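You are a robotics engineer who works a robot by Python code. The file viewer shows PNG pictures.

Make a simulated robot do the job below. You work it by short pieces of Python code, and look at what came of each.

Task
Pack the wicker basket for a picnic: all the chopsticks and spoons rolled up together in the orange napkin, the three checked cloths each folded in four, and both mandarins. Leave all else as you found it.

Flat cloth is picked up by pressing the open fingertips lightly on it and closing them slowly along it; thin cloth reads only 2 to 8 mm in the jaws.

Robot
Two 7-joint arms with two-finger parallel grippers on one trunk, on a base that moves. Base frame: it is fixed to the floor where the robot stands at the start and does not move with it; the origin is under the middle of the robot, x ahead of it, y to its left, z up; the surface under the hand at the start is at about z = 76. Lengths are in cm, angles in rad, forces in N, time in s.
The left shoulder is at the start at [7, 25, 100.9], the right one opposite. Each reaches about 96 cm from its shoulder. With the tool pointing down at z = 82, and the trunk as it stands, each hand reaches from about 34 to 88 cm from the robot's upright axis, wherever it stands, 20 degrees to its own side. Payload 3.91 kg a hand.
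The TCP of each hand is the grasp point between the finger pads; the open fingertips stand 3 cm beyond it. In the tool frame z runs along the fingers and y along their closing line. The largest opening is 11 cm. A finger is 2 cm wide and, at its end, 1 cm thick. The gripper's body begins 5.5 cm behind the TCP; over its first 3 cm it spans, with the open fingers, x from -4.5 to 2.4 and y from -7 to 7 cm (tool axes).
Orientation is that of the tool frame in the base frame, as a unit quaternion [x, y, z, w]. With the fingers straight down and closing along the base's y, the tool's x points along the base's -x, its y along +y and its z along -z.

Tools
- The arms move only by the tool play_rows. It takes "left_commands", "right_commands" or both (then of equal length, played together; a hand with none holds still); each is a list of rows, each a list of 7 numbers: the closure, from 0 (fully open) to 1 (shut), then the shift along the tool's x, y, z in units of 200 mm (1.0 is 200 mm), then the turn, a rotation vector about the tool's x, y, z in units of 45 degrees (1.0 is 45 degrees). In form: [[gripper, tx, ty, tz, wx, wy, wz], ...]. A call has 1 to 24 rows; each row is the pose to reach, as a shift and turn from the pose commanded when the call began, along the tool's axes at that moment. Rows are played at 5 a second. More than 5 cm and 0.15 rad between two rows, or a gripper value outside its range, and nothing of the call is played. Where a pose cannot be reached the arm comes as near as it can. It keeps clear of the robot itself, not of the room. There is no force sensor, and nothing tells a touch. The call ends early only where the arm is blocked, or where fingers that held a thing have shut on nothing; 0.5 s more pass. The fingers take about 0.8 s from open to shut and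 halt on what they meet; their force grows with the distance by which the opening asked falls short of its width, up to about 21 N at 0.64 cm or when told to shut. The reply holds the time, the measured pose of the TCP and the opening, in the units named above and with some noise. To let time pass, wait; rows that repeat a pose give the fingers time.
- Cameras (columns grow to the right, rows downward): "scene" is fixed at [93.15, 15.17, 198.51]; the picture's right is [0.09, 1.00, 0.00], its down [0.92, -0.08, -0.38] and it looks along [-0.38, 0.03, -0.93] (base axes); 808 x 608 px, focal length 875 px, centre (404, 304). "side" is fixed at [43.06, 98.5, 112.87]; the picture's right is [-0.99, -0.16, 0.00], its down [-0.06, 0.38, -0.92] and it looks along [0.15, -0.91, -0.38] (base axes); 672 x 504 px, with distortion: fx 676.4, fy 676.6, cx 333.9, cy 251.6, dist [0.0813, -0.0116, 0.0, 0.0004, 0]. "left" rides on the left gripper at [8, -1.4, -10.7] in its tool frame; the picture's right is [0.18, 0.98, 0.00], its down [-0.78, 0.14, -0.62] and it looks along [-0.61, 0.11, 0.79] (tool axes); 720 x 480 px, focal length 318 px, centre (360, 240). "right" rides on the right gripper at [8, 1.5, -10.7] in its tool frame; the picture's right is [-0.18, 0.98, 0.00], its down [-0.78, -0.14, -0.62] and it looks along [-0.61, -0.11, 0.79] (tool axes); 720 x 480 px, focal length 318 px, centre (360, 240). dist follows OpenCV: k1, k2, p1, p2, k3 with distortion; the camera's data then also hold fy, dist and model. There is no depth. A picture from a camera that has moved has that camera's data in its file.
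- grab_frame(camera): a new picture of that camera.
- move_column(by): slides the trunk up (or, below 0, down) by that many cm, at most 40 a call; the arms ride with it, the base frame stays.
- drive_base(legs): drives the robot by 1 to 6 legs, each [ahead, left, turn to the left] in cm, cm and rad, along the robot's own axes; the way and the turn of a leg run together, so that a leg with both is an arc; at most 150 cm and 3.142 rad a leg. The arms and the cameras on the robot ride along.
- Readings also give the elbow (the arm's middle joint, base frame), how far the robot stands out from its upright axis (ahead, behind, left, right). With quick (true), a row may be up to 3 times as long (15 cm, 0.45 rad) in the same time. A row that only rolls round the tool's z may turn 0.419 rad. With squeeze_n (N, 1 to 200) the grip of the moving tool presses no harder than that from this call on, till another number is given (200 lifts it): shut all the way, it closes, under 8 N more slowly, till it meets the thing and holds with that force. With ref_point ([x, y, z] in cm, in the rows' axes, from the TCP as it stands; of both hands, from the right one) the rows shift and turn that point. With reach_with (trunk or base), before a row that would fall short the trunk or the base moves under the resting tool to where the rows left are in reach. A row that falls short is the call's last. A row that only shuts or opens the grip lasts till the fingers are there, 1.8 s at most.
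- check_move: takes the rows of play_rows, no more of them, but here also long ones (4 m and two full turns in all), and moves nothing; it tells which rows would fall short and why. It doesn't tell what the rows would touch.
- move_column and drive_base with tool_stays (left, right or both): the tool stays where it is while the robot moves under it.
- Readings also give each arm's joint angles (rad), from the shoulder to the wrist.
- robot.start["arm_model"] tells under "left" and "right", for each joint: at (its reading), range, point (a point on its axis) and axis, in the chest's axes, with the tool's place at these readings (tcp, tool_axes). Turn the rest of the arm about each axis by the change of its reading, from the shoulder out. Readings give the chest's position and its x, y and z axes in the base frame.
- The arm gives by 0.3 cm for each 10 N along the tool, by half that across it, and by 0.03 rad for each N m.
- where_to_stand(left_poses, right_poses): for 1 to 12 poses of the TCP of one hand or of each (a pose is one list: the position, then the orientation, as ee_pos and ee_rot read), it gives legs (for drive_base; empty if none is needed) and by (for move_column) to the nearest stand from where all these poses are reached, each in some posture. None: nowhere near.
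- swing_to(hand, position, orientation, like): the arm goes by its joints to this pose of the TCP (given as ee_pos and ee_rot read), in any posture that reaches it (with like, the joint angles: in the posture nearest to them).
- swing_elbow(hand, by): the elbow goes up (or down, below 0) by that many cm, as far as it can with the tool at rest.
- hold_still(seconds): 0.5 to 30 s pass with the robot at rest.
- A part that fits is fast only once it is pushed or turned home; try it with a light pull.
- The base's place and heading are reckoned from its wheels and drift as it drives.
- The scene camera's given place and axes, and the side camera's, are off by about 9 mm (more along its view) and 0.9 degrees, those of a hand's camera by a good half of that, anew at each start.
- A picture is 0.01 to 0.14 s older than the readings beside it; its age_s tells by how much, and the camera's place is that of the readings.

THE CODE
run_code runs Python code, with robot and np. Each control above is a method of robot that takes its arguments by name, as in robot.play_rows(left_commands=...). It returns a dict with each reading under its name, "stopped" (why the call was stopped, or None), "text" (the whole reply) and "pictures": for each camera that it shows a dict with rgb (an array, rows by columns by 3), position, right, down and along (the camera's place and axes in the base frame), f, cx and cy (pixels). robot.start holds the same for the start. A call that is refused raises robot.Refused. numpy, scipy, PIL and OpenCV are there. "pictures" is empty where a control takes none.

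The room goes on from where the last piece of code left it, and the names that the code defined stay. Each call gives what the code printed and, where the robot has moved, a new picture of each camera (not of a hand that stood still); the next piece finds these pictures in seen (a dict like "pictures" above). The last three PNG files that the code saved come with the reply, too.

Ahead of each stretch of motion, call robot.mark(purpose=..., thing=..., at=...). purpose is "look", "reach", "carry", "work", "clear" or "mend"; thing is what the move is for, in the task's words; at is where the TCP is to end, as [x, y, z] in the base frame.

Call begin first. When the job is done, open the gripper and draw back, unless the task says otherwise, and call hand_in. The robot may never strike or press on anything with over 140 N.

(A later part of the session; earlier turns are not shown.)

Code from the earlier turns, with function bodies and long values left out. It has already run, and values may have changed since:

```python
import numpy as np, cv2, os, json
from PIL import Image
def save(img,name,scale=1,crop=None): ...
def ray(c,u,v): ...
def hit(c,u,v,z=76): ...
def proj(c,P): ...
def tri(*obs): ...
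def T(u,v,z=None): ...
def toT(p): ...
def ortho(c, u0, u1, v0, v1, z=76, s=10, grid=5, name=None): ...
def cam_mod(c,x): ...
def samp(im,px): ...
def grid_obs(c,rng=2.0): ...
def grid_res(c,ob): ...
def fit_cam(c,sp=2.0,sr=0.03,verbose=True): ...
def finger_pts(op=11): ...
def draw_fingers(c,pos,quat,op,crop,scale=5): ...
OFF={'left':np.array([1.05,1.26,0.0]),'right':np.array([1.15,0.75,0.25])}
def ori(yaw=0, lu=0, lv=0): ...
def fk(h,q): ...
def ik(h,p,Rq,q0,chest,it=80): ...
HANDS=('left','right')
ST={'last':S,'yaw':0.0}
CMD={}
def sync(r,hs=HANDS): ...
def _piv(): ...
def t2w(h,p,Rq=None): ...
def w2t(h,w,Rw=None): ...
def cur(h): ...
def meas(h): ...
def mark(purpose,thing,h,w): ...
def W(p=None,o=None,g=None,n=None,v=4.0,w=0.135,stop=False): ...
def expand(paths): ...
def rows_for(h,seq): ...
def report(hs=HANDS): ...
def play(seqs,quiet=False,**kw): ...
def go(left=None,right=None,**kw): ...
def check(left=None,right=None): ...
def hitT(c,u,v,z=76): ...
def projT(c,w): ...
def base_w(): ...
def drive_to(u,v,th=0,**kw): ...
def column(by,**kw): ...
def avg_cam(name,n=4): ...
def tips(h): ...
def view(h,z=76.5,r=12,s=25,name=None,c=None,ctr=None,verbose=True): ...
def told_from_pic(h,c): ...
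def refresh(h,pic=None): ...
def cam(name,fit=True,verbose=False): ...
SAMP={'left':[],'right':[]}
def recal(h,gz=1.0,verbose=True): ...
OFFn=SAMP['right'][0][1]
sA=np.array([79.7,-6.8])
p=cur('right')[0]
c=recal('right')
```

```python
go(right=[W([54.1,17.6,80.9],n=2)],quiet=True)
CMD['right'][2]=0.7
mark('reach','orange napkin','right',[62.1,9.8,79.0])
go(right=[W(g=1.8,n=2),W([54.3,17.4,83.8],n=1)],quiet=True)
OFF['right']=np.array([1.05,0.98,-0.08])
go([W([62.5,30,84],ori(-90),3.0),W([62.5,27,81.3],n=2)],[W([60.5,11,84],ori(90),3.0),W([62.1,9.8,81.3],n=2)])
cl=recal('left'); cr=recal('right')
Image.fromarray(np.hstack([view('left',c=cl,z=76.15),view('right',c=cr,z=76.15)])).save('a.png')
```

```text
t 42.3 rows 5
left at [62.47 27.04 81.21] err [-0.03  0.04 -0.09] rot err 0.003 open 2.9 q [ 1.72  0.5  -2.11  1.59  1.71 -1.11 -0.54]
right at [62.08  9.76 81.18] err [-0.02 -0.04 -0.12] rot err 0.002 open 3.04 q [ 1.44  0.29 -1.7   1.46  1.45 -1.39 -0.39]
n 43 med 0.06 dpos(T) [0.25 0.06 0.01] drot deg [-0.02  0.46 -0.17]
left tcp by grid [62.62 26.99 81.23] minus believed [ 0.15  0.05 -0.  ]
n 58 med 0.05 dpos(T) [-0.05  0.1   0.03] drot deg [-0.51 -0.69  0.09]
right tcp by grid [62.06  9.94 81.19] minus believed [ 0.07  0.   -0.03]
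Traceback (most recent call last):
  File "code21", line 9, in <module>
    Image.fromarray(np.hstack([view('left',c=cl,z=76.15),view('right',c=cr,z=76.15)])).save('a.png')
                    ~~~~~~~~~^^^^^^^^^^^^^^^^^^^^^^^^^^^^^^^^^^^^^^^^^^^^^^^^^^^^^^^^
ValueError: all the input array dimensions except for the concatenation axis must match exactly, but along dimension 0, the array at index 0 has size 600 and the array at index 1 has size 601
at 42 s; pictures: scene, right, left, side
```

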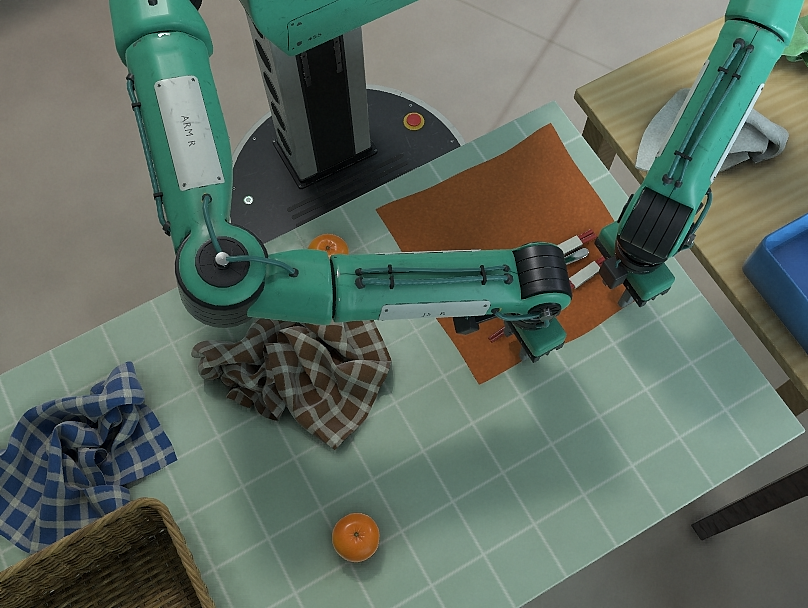

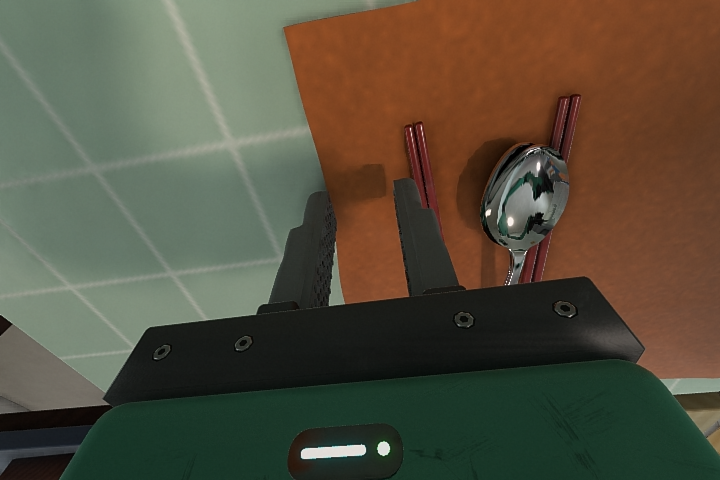

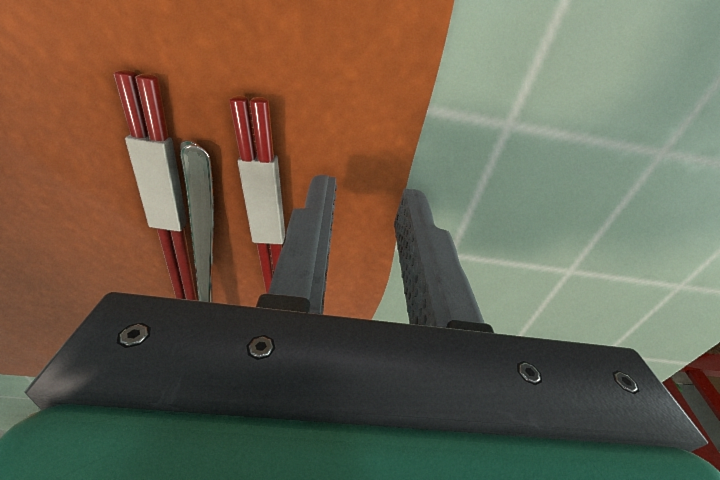

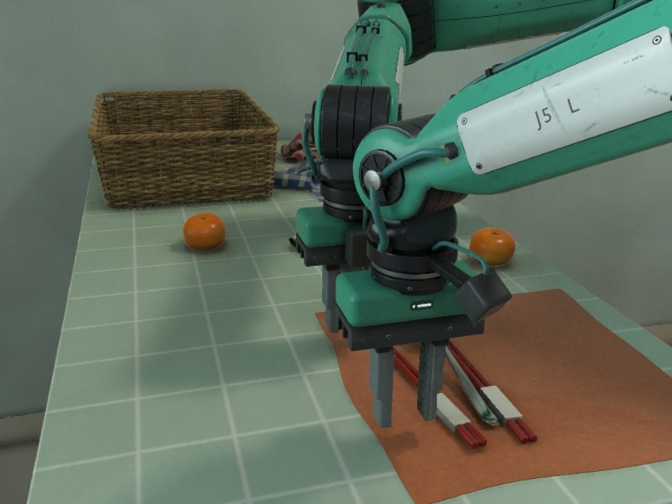

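```python
def hs(ims,name):
    H=min(i.shape[0] for i in ims); Image.fromarray(np.hstack([i[:H] for i in ims])).save(name)
hs([ortho(cl,48,68,16,36,z=76.6,s=32,grid=2),ortho(cr,48,68,0,20,z=76.6,s=32,grid=2)],'a.png')
save(cr['rgb'],'b.png',3,(380,60,640,300))
```

```text
at 42 s; pictures: a.png, b.png
```

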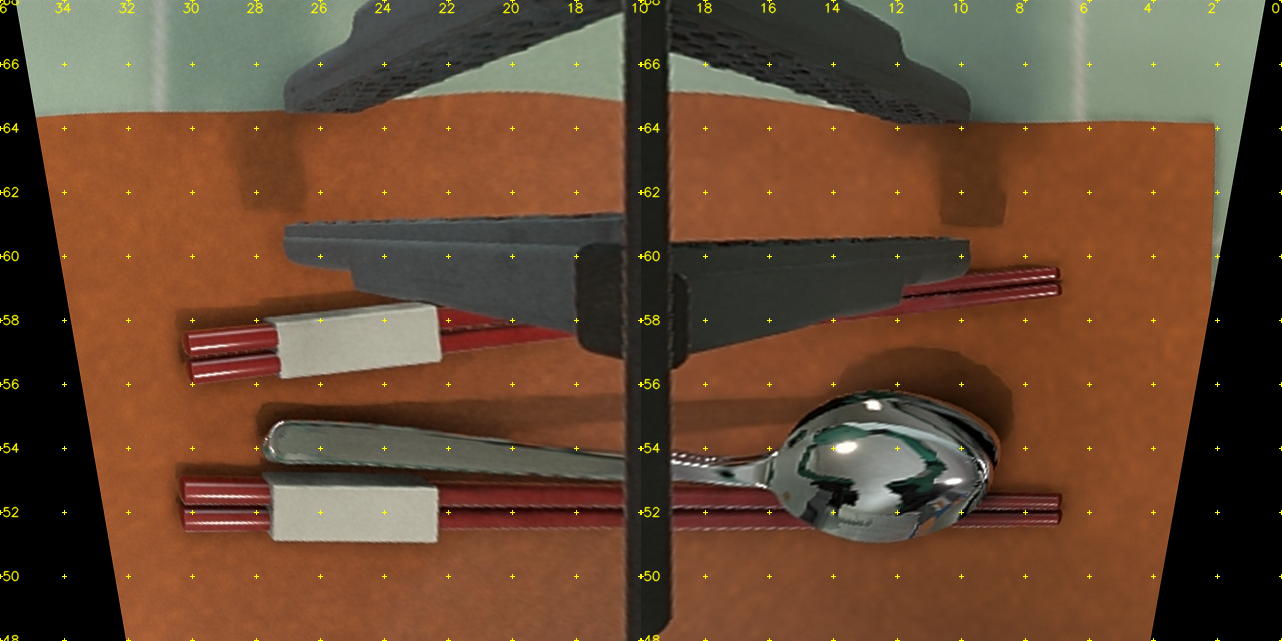

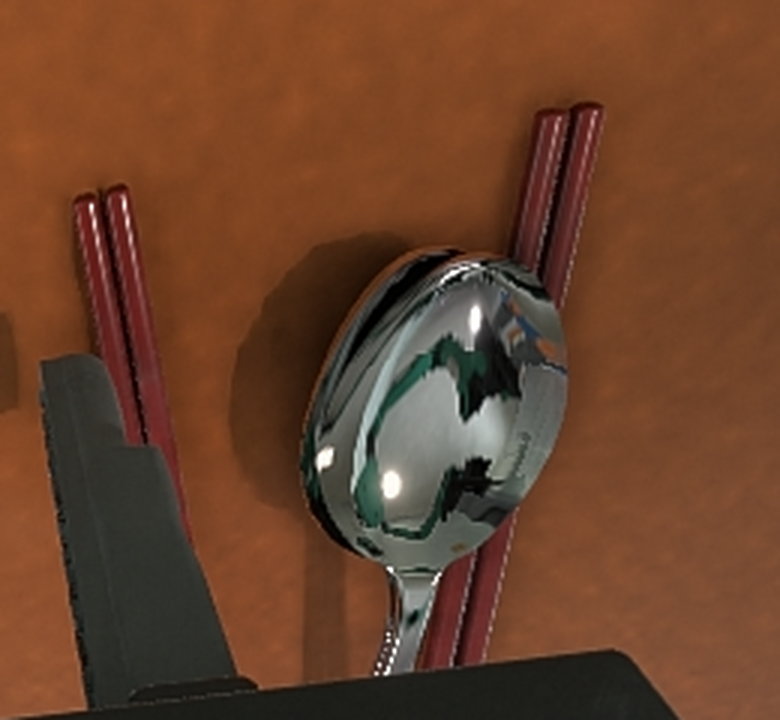

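```python
mark('work','orange napkin','right',[62.4,9.8,78.95])
go([W([62.6,27,79.5],n=2),W([62.6,27,78.95],n=2)],[W([62.35,9.8,79.5],n=2),W([62.35,9.8,78.95],n=2)])
cl=cam('left',verbose=True); cr=cam('right',verbose=True); report()
```

```text
t 43.4 rows 4
left at [62.63 27.   79.18] err [0.03 0.   0.23] rot err 0.001 open 2.9 q [ 1.68  0.49 -2.11  1.57  1.68 -1.08 -0.54]
right at [62.28  9.83 79.16] err [-0.07  0.03  0.21] rot err 0.002 open 3.0 q [ 1.4   0.28 -1.7   1.43  1.43 -1.37 -0.4 ]
n 38 med 0.12 dpos(T) [ 0.08 -0.01 -0.01] drot deg [ 0.    0.43 -0.19]
left tcp by grid [62.59 26.89 79.15] minus believed [-0.02 -0.02 -0.03]
n 46 med 0.06 dpos(T) [-0.13  0.1   0.01] drot deg [-0.52 -0.68  0.1 ]
right tcp by grid [62.21  9.99 79.18] minus believed [-0.01 -0.   -0.05]
left at [62.61 26.9  79.18] err [ 0.01 -0.1   0.23] rot err 0.004 open 2.9 q [ 1.68  0.49 -2.11  1.57  1.68 -1.08 -0.54]
right at [62.22 10.   79.23] err [-0.13  0.2   0.28] rot err 0.003 open 3.0 q [ 1.4   0.28 -1.7   1.43  1.43 -1.37 -0.4 ]
at 43 s; pictures: scene, right, left, side
```

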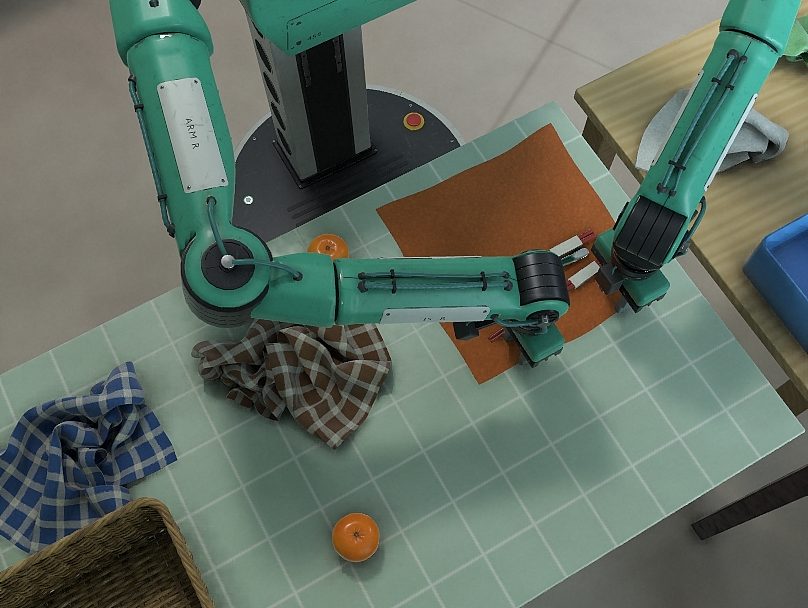

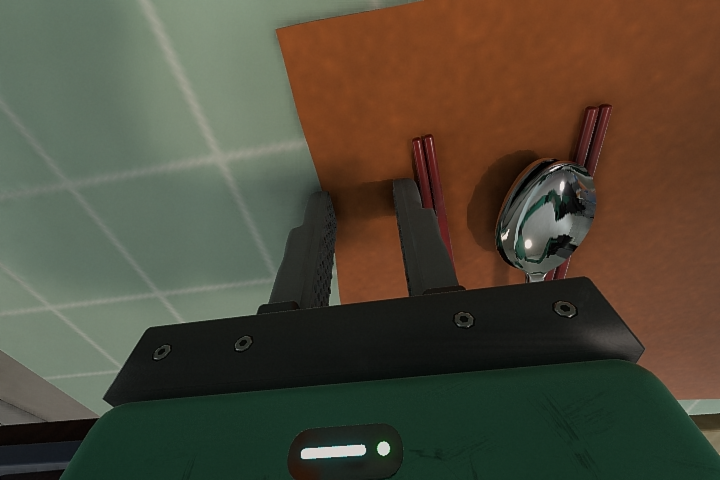

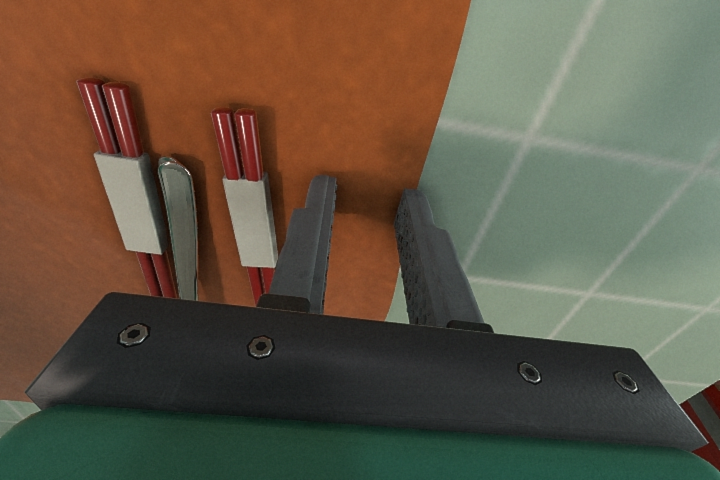

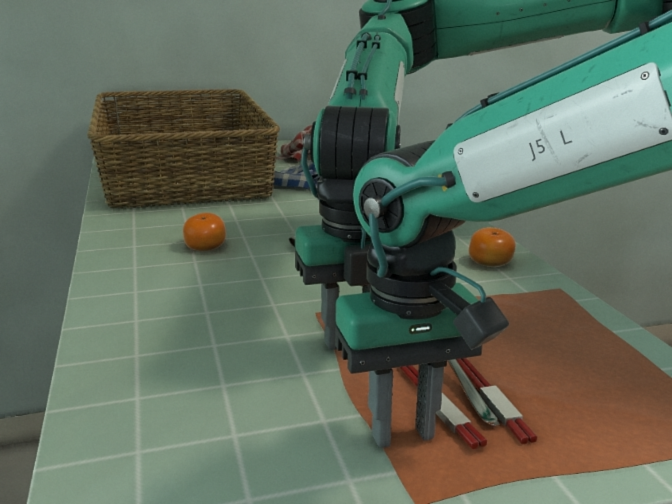

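```python
go([W([61.5,27,79.05],g=0.6,n=4),W([61.35,27,79.08],g=0,n=1),W(n=1)],[W([61.2,9.8,79.05],g=0.6,n=4),W([61.05,9.8,79.08],g=0,n=1),W(n=1)],squeeze_n=200)
```

```text
t 44.8 rows 6
left at [61.42 26.98 79.16] err [ 0.07 -0.02  0.08] rot err 0.003 open 0.23 q [ 1.69  0.5  -2.12  1.61  1.66 -1.08 -0.5 ]
right at [61.    9.83 79.18] err [-0.05  0.03  0.1 ] rot err 0.004 open 0.17 q [ 1.41  0.29 -1.72  1.48  1.43 -1.36 -0.37]
at 45 s; pictures: scene, right, left, side
```

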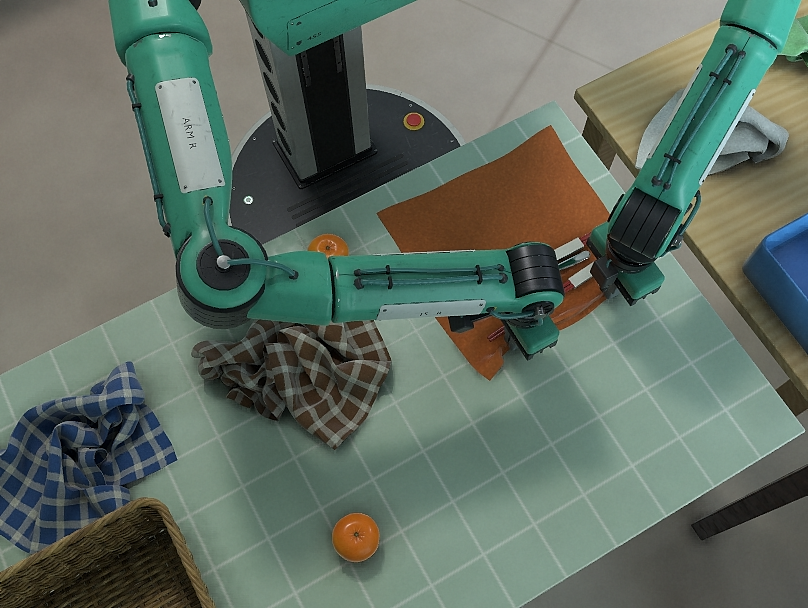

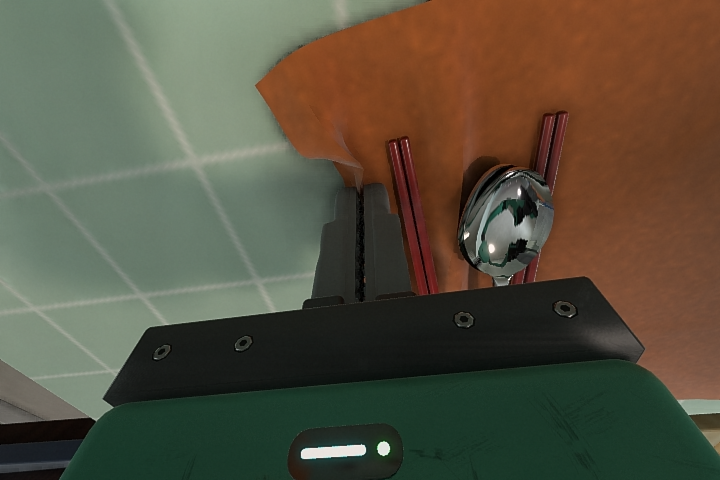

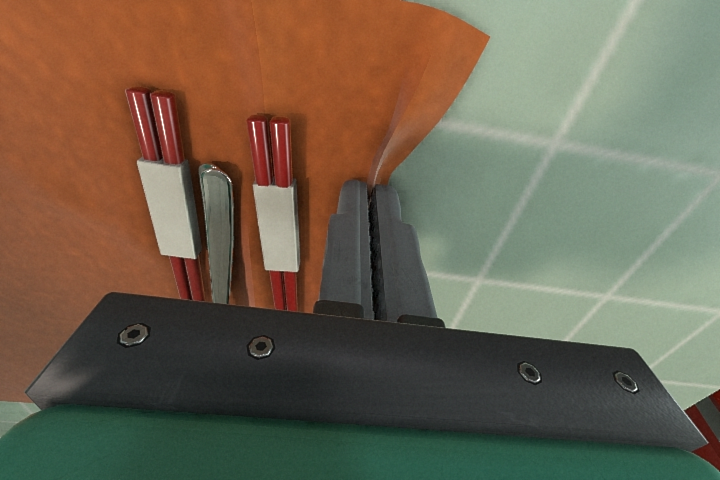

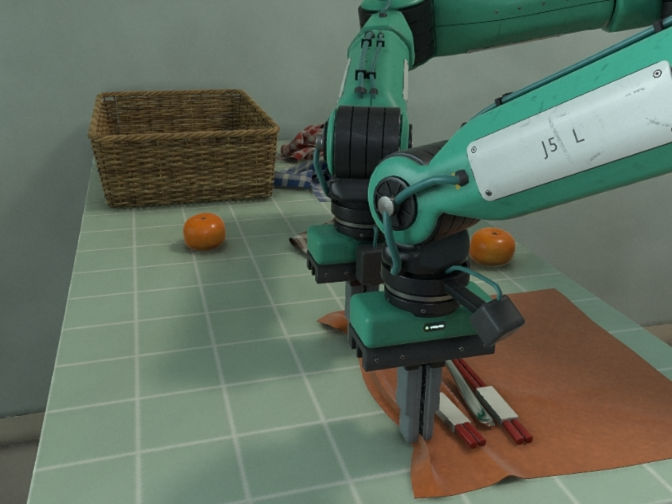

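```python
def TP(tip,o,g=None,**k): return W(np.array(tip,float)-o.apply([0,0,3.0]),o,g,**k)
def both(arc,vl,vr,**k):
    L=[];Rr=[]
    for a in arc:
        u,z,lu=a[:3]; g=a[3] if len(a)>3 else None; n=a[4] if len(a)>4 else None
        L.append(TP([u,vl,z],ori(-90,lu),g,n=n,**k)); Rr.append(TP([u,vr,z],ori(90,lu),g,n=n,**k))
    return L,Rr
mark('work','orange napkin','right',[49.5,9.8,81])
Lp,Rp=both([(60.7,78.3,-7,None,2),(59,80.4,-17,None,2),(56.3,81.2,-29,None,2),(53.5,80.7,-41,None,2),(51.8,79.4,-50,None,2)],27,9.8)
check(Lp,Rp); go(Lp,Rp)
save(cam('side')['rgb'],'a.png',3,(300,250,672,504))
```

```text
10 rows: every row is in reach
t 47.4 rows 10
left at [49.5  27.06 81.33] err [-0.01  0.06 -0.  ] rot err 0.003 open 0.23 q [ 1.56  0.64 -2.22  2.33  0.23 -1.45  0.5 ]
right at [49.45  9.81 81.25] err [-0.05  0.01 -0.08] rot err 0.006 open 0.17 q [ 1.42  0.3  -2.01  2.15  0.36 -1.64  0.48]
at 47 s; pictures: scene, right, left, side, a.png
```

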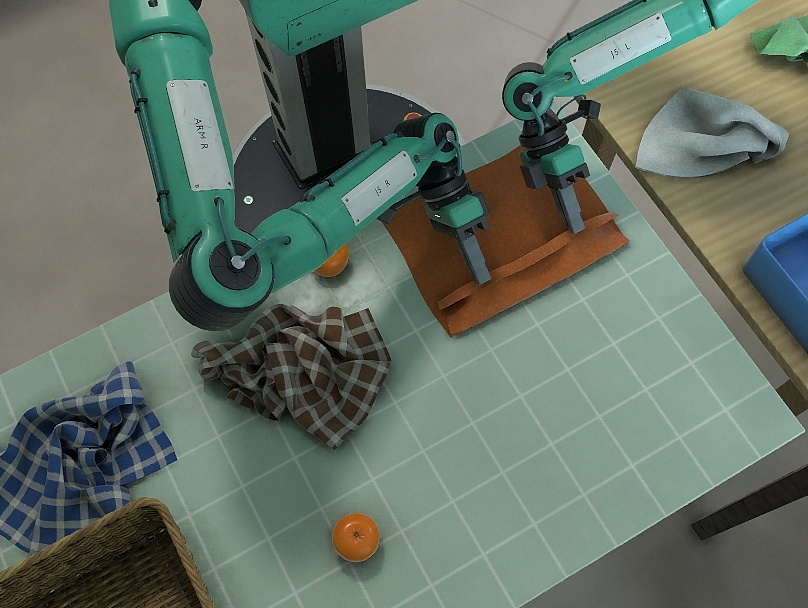

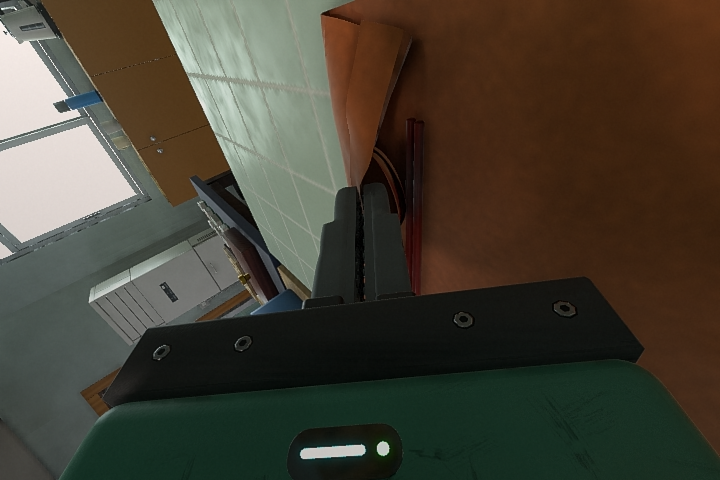

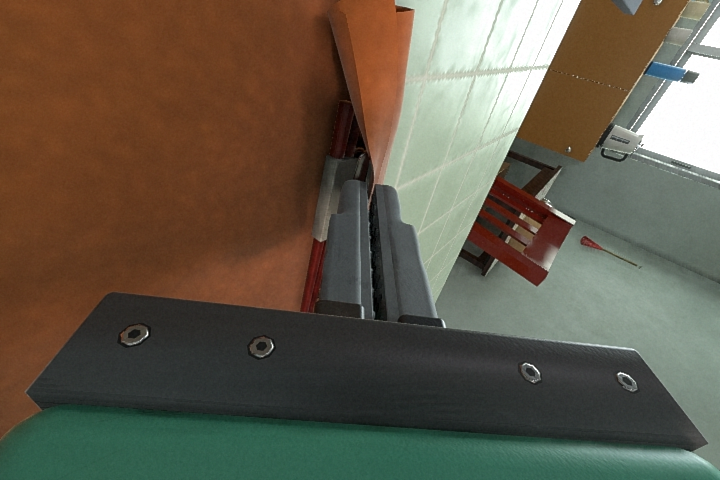

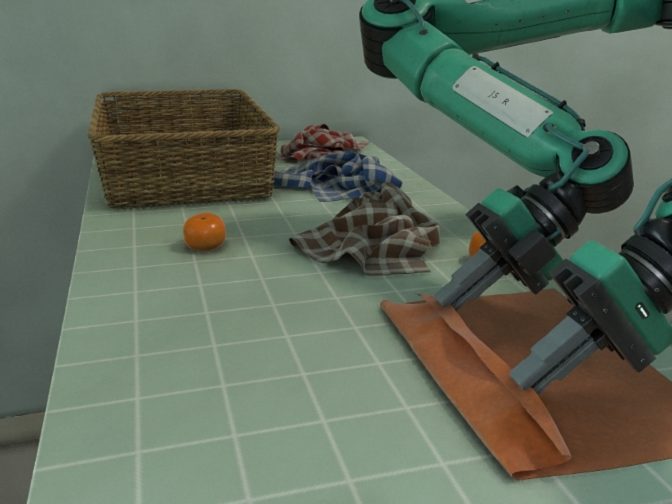

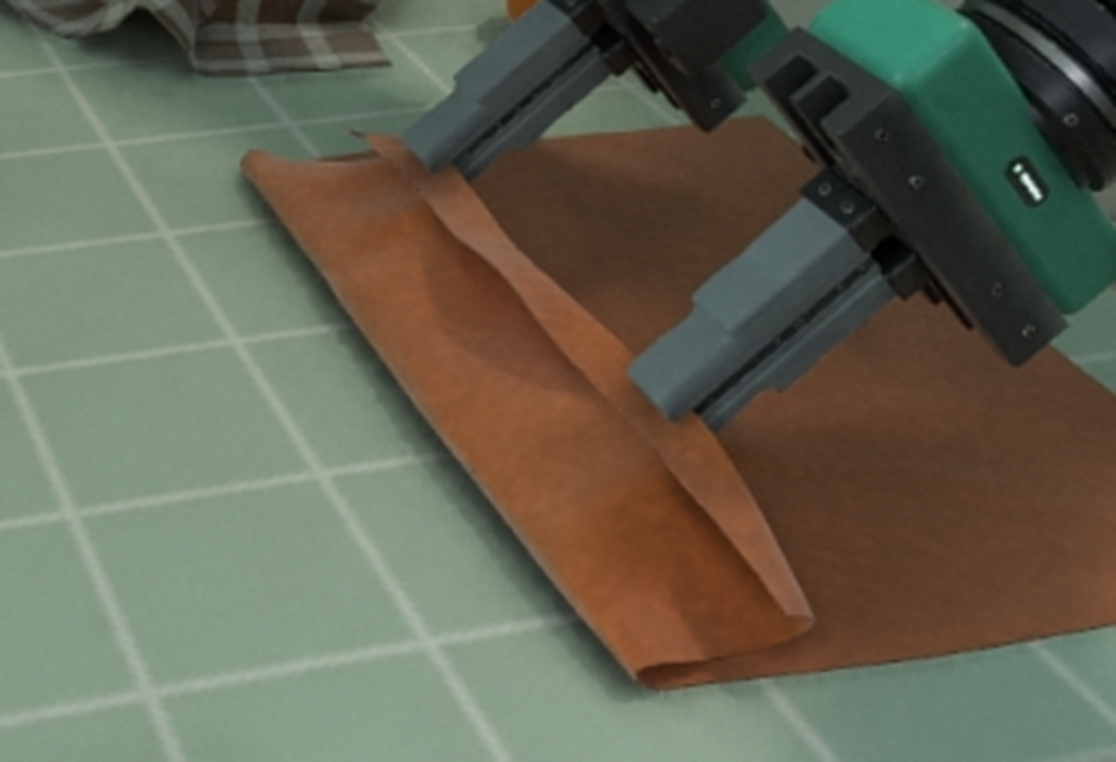

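```python
Lp,Rp=both([(50.7,78.6,-50,None,1)],27,9.8); go(Lp,Rp,quiet=True)
for h in HANDS: CMD[h][2]=0.3
mark('reach','orange napkin','right',[34.5,9.8,79])
Lp,Rp=both([(50.5,78.7,-50,2.4,2),(48.3,79.8,-46,3.0,2),(37,80.5,-10,3.0),(34.7,78.5,0,3.0,2)],27,9.8)
check(Lp,Rp); go(Lp,Rp)
cl=recal('left'); cr=recal('right')
hs([view('left',c=cl,z=76.15),view('right',c=cr,z=76.15)],'a.png')
save(cam('side')['rgb'],'b.png',3,(300,250,672,504))
```

```text
11 rows: every row is in reach
t 51.6 rows 11
left at [34.67 27.08 81.49] err [-0.03  0.08 -0.01] rot err 0.006 open 3.04 q [ 1.57  0.73 -2.    2.42  1.22 -1.29  0.18]
right at [34.64  9.76 81.41] err [-0.06 -0.04 -0.09] rot err 0.004 open 3.0 q [ 1.31  0.36 -1.72  2.24  1.23 -1.53  0.32]
no grid
n 29 med 0.06 dpos(T) [-0.47  0.21  0.18] drot deg [ 0.16 -0.45  0.01]
right tcp by grid [34.16 10.16 81.66] minus believed [-0.38  0.24  0.22]
at 52 s; pictures: scene, right, left, side, a.png, b.png
```

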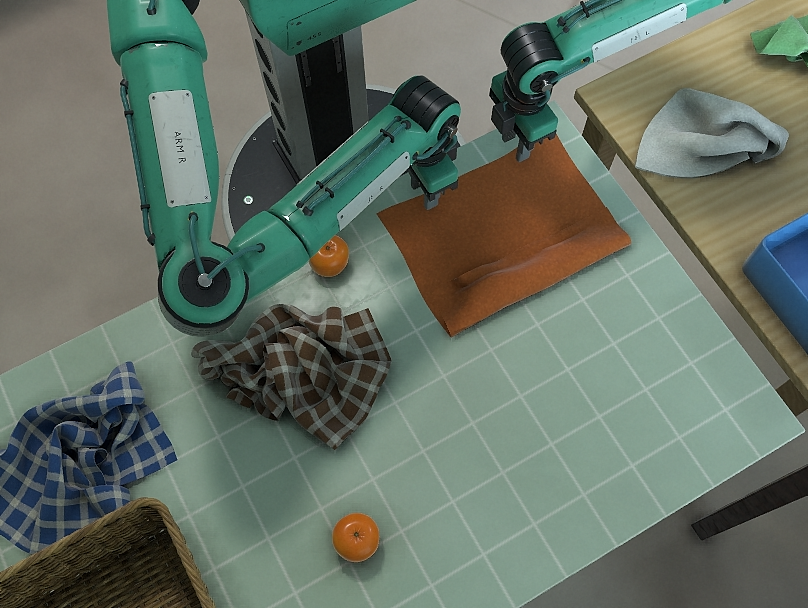

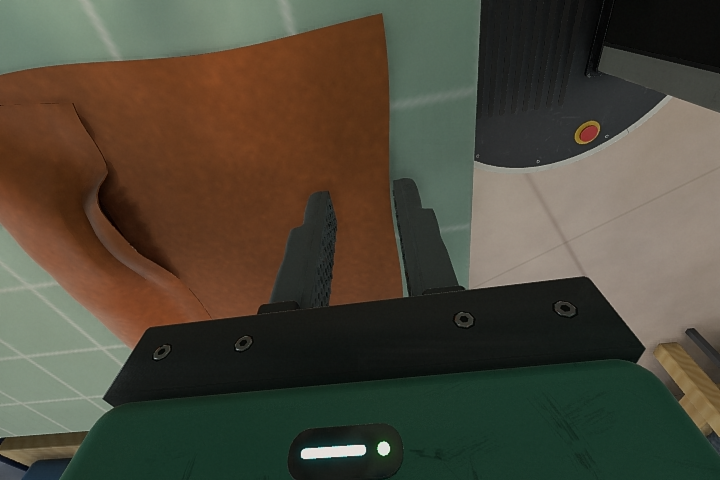

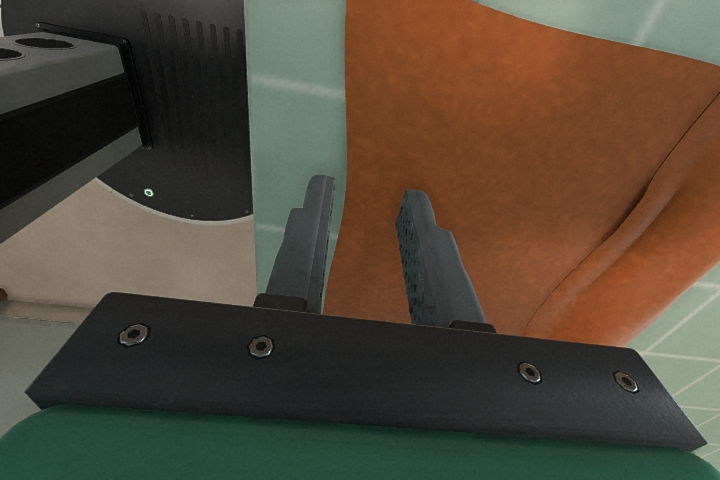

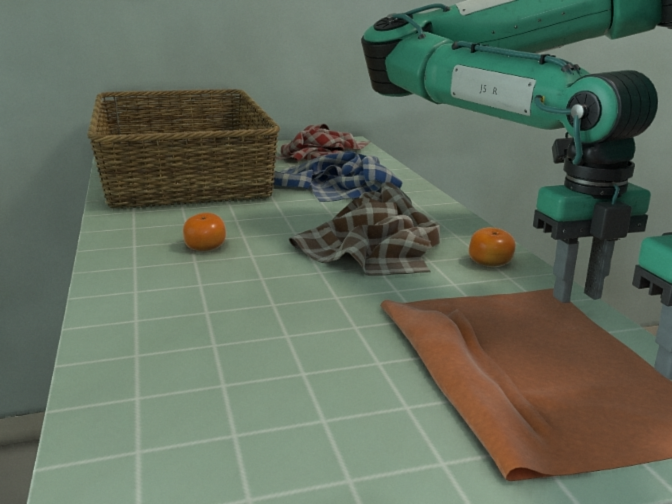

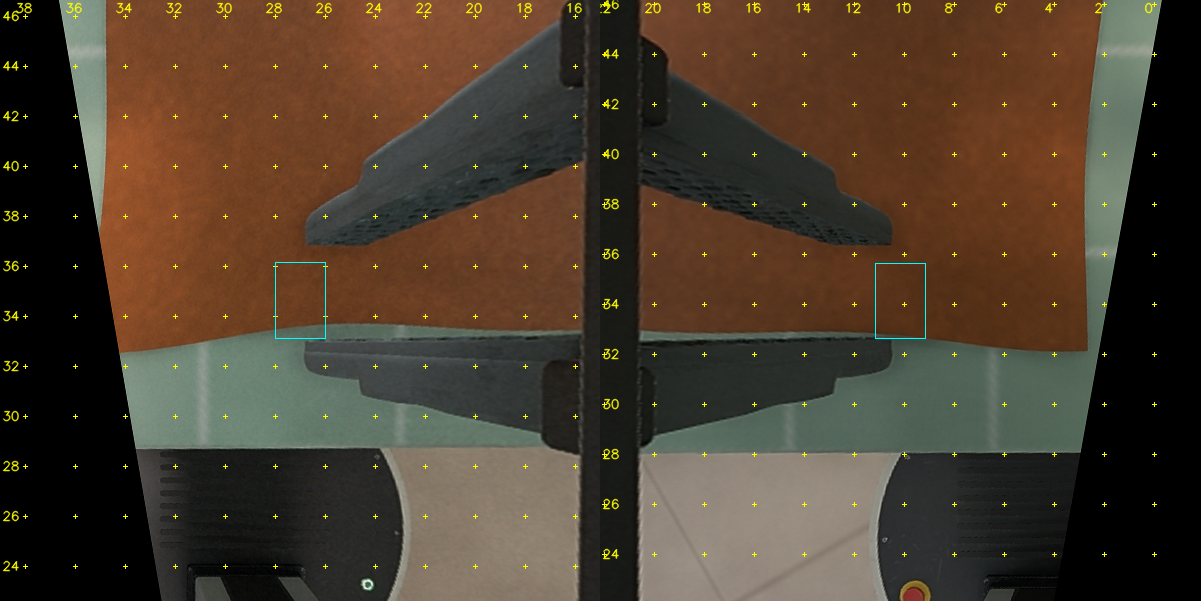

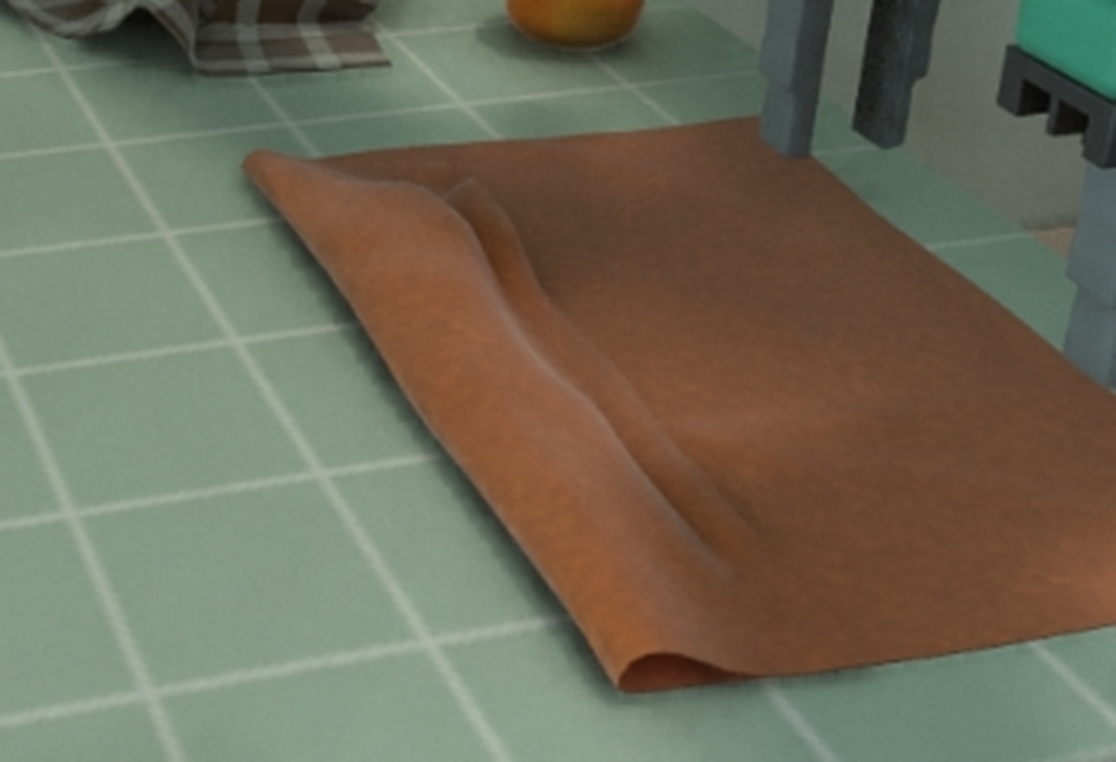

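```python
OFF['left']=OFF['left']+np.array([-0.68,0.1,0.12])
mark('work','orange napkin','right',[35,10,79])
go([W([35.1,27,79.6],n=1),W([35.1,27,79.03],n=2)],[W([35.0,10,79.6],n=1),W([35.0,10,79.03],n=2)])
ortho(avg_cam('scene'),28,62,-2,38,z=76.8,s=25,grid=2,name='a.png');
```

```text
t 52.3 rows 3
left at [35.05 27.   79.11] err [-0.05  0.    0.08] rot err 0.008 open 3.04 q [ 1.52  0.72 -2.03  2.37  1.17 -1.27  0.15]
right at [34.92  9.96 79.33] err [-0.08 -0.04  0.3 ] rot err 0.003 open 2.97 q [ 1.28  0.37 -1.75  2.2   1.18 -1.5   0.28]
at 52 s; pictures: scene, right, left, side, a.png
```

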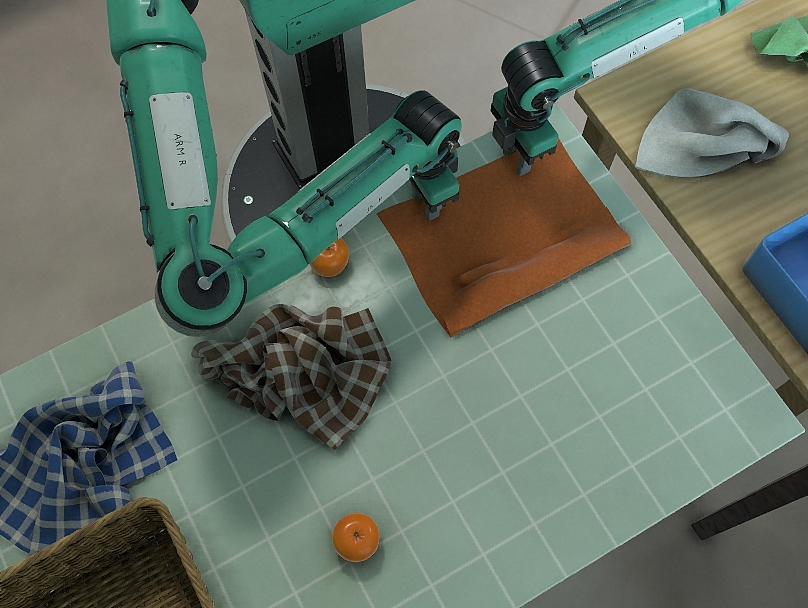

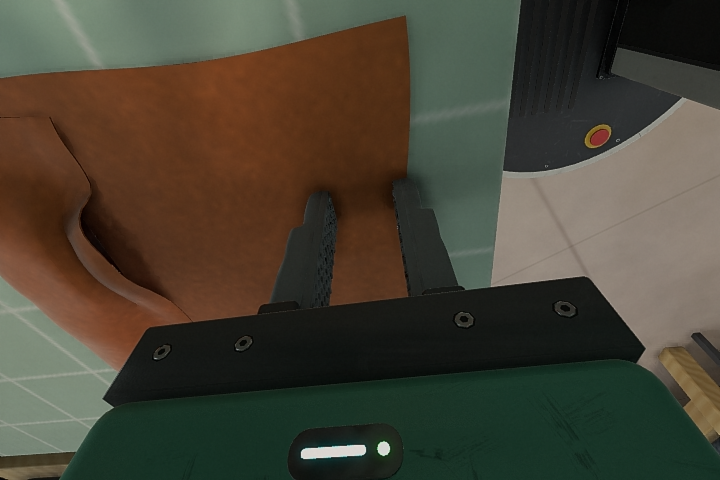

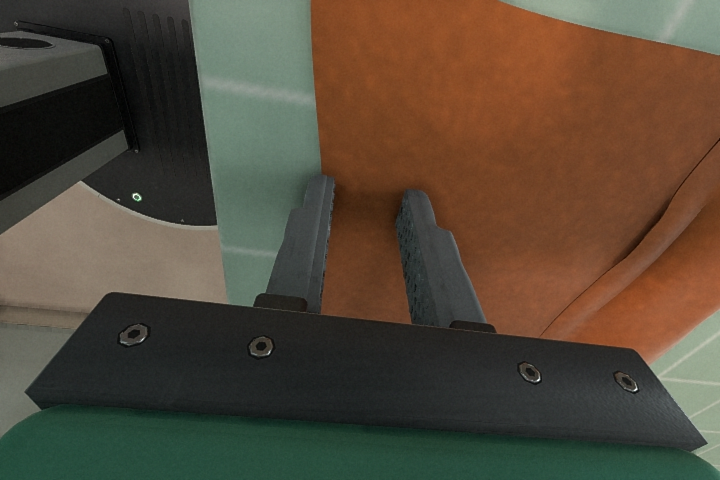

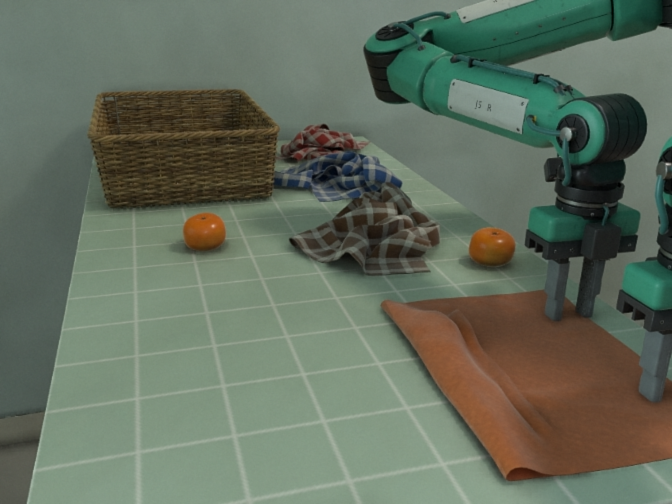

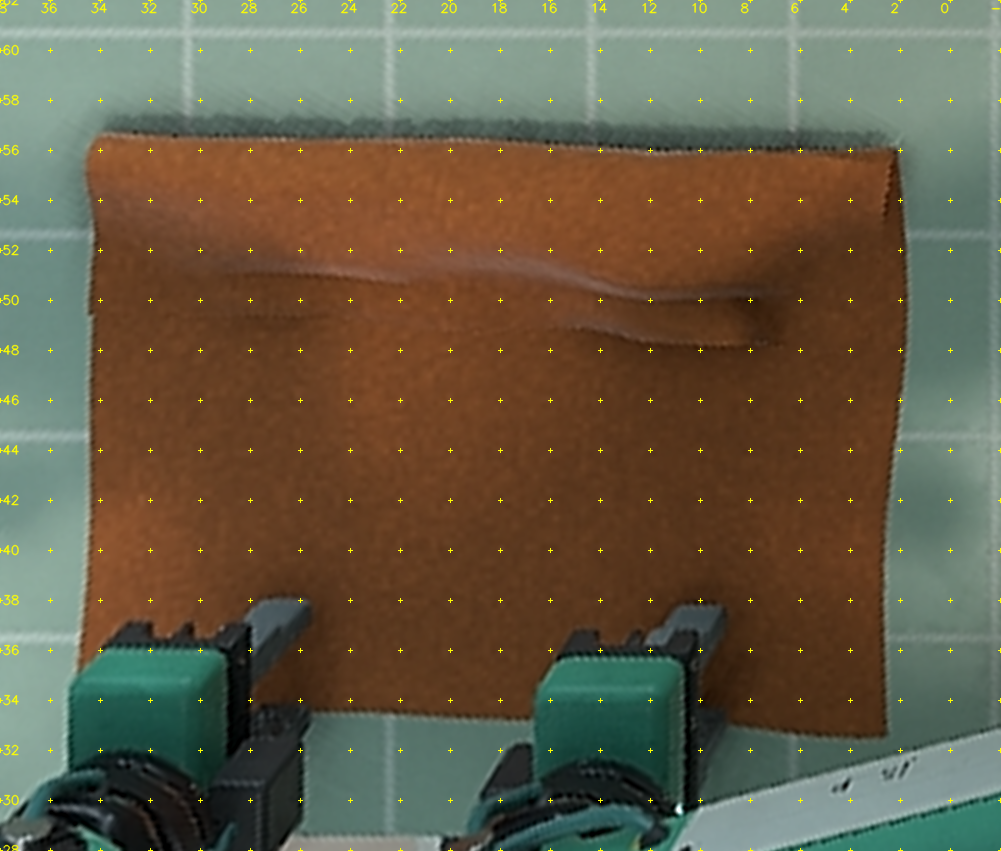

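```python
go([W([36.3,27,78.97],g=0.6,n=4),W([36.45,27,79.0],g=0,n=1),W(n=1)],[W([36.2,10,79.15],g=0.6,n=4),W([36.35,10,79.2],g=0,n=1),W(n=1)])
if min(ST['last']['left_opening'],ST['last']['right_opening'])>0.1:
    mark('work','orange napkin','right',[63,10,80])
    Lp,Rp=both([(37.5,79,0,None,1),(40.5,83.5,0,None,2),(46,86.8,3,None,2),(52,87,8,None,2),(57.5,84.5,13,None,2),(60.7,80.8,17,None,2),(61.8,77.8,20,None,2)],27,10)
    check(Lp,Rp); go(Lp,Rp)
    save(cam('side')['rgb'],'a.png',3,(250,250,622,504))
```

```text
t 53.7 rows 6
left at [36.38 27.03 79.12] err [-0.07  0.03  0.12] rot err 0.004 open 0.2 q [ 1.52  0.72 -2.02  2.33  1.2  -1.25  0.11]
right at [36.22  9.95 79.32] err [-0.13 -0.05  0.12] rot err 0.009 open 0.17 q [ 1.28  0.38 -1.74  2.17  1.2  -1.49  0.24]
13 rows: every row is in reach
t 56.8 rows 13
left at [62.85 27.05 80.61] err [ 0.03  0.05 -0.01] rot err 0.003 open 0.17 q [ 1.52  0.43 -1.86  1.27  1.88 -1.49 -0.78]
right at [62.79 10.11 80.58] err [-0.03  0.11 -0.04] rot err 0.003 open 0.17 q [ 1.34  0.18 -1.55  1.12  1.65 -1.65 -0.63]
at 57 s; pictures: scene, right, left, side, a.png
```

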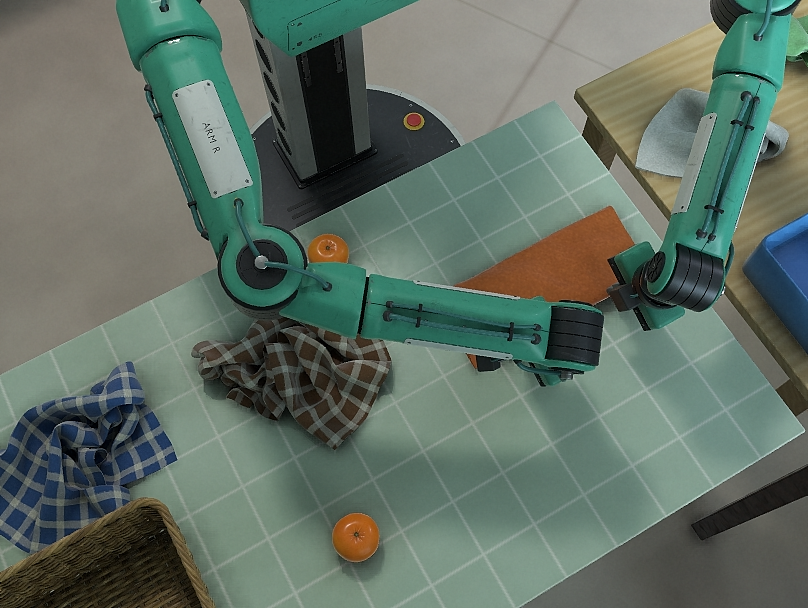

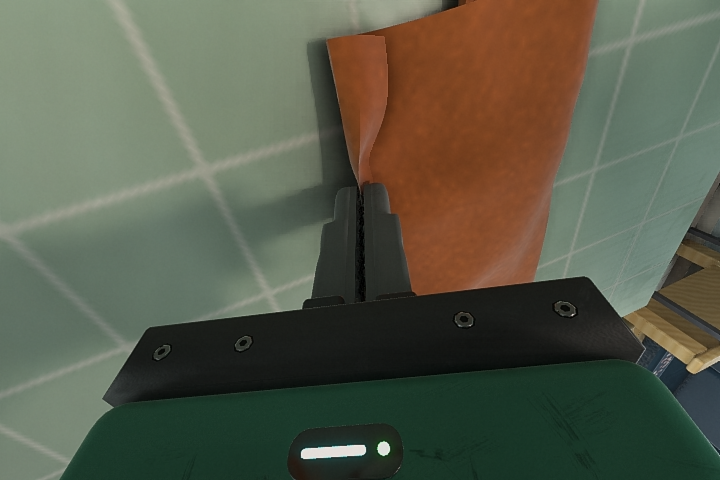

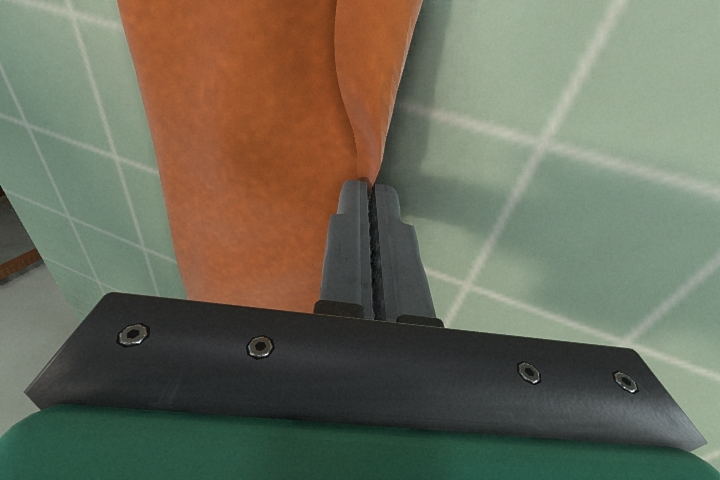

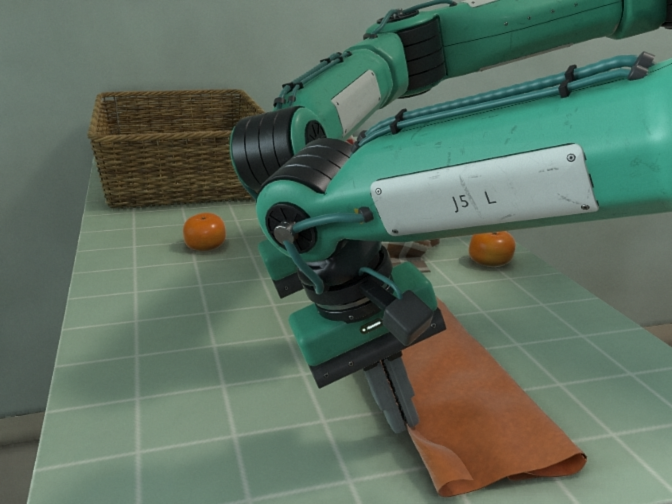

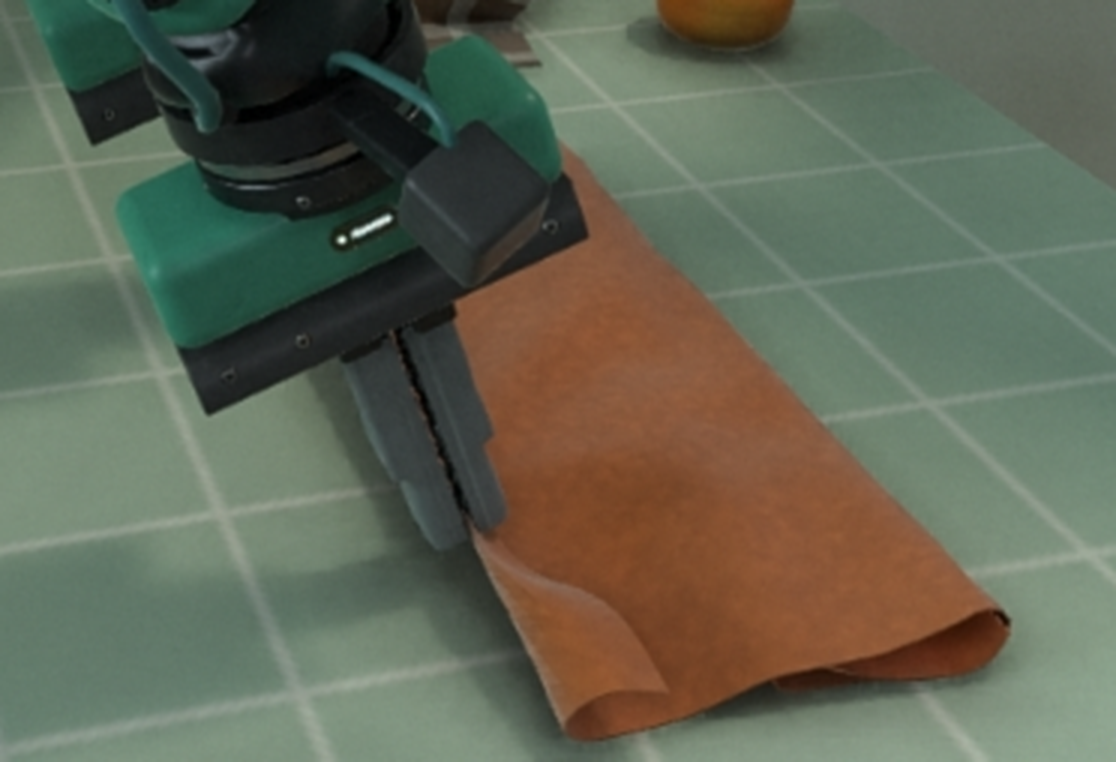

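```python
cs=avg_cam('scene'); cl=cam('left',verbose=True); cr=cam('right',verbose=True)
hs([ortho(cs,42,70,10,38,z=77,s=22,grid=2),ortho(cr,42,70,-2,22,z=77,s=22,grid=2)],'a.png')
```

```text
n 71 med 0.05 dpos(T) [ 0.77 -0.16 -0.12] drot deg [ 0.1   0.44 -0.13]
left tcp by grid [63.49 26.78 80.52] minus believed [ 0.68 -0.14 -0.12]
n 76 med 0.05 dpos(T) [ 0.26 -0.19 -0.19] drot deg [-0.55 -0.47  0.18]
right tcp by grid [62.98  9.94 80.38] minus believed [ 0.32 -0.3  -0.29]
at 57 s; pictures: a.png
```

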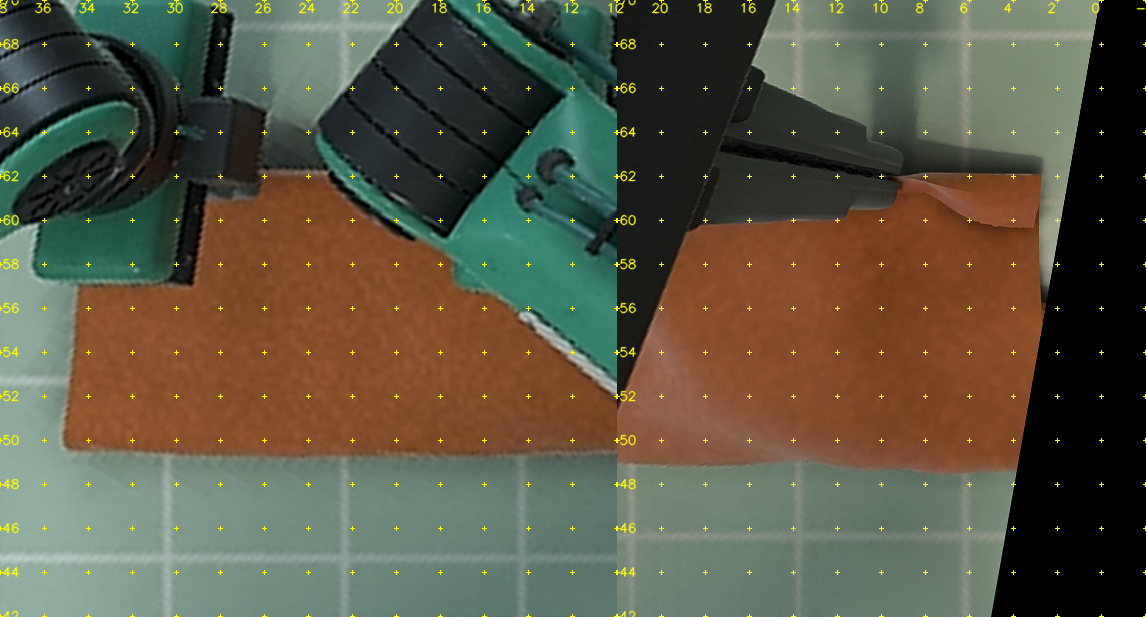

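```python
recal('left',verbose=False); recal('right',verbose=False)
Lp,Rp=both([(63.4,77.9,20,None,2)],27,10); go(Lp,Rp,quiet=True)
for h in HANDS: CMD[h][2]=0.3
mark('reach','orange napkin','right',[53.2,11.5,80])
Lp,Rp=both([(63.7,78.0,19,2.6,2),(65.8,79,15,3.6,2),(63,82,8,6,2)],27,10)
L2,R2=both([(56,82.5,2,8.2,2),(53.4,81,0,8.6,2)],25.5,11.5)
go(Lp+L2,Rp+R2)
cl=recal('left'); cr=recal('right')
hs([ortho(cl,44,70,16,38,z=77,s=26,grid=2),ortho(cr,44,70,-1,21,z=77,s=26,grid=2)],'a.png')
save(cam('side')['rgb'],'b.png',3,(250,250,622,504))
```

```text
t 60.1 rows 10
left at [53.37 25.58 84.  ] err [-0.03  0.08  0.  ] rot err 0.007 open 8.58 q [ 1.65  0.63 -1.92  1.92  1.52 -1.26 -0.28]
right at [53.31 11.51 83.94] err [-0.09  0.01 -0.06] rot err 0.006 open 8.58 q [ 1.41  0.33 -1.62  1.74  1.4  -1.5  -0.15]
n 70 med 0.07 dpos(T) [-0.07  0.03  0.1 ] drot deg [-0.05  0.44 -0.2 ]
left tcp by grid [53.19 25.49 84.12] minus believed [-0.17  0.01  0.09]
n 95 med 0.05 dpos(T) [-0.18  0.26  0.2 ] drot deg [-0.36 -0.71 -0.01]
right tcp by grid [53.23 11.84 84.14] minus believed [-0.04  0.19  0.16]
at 60 s; pictures: scene, right, left, side, a.png, b.png
```

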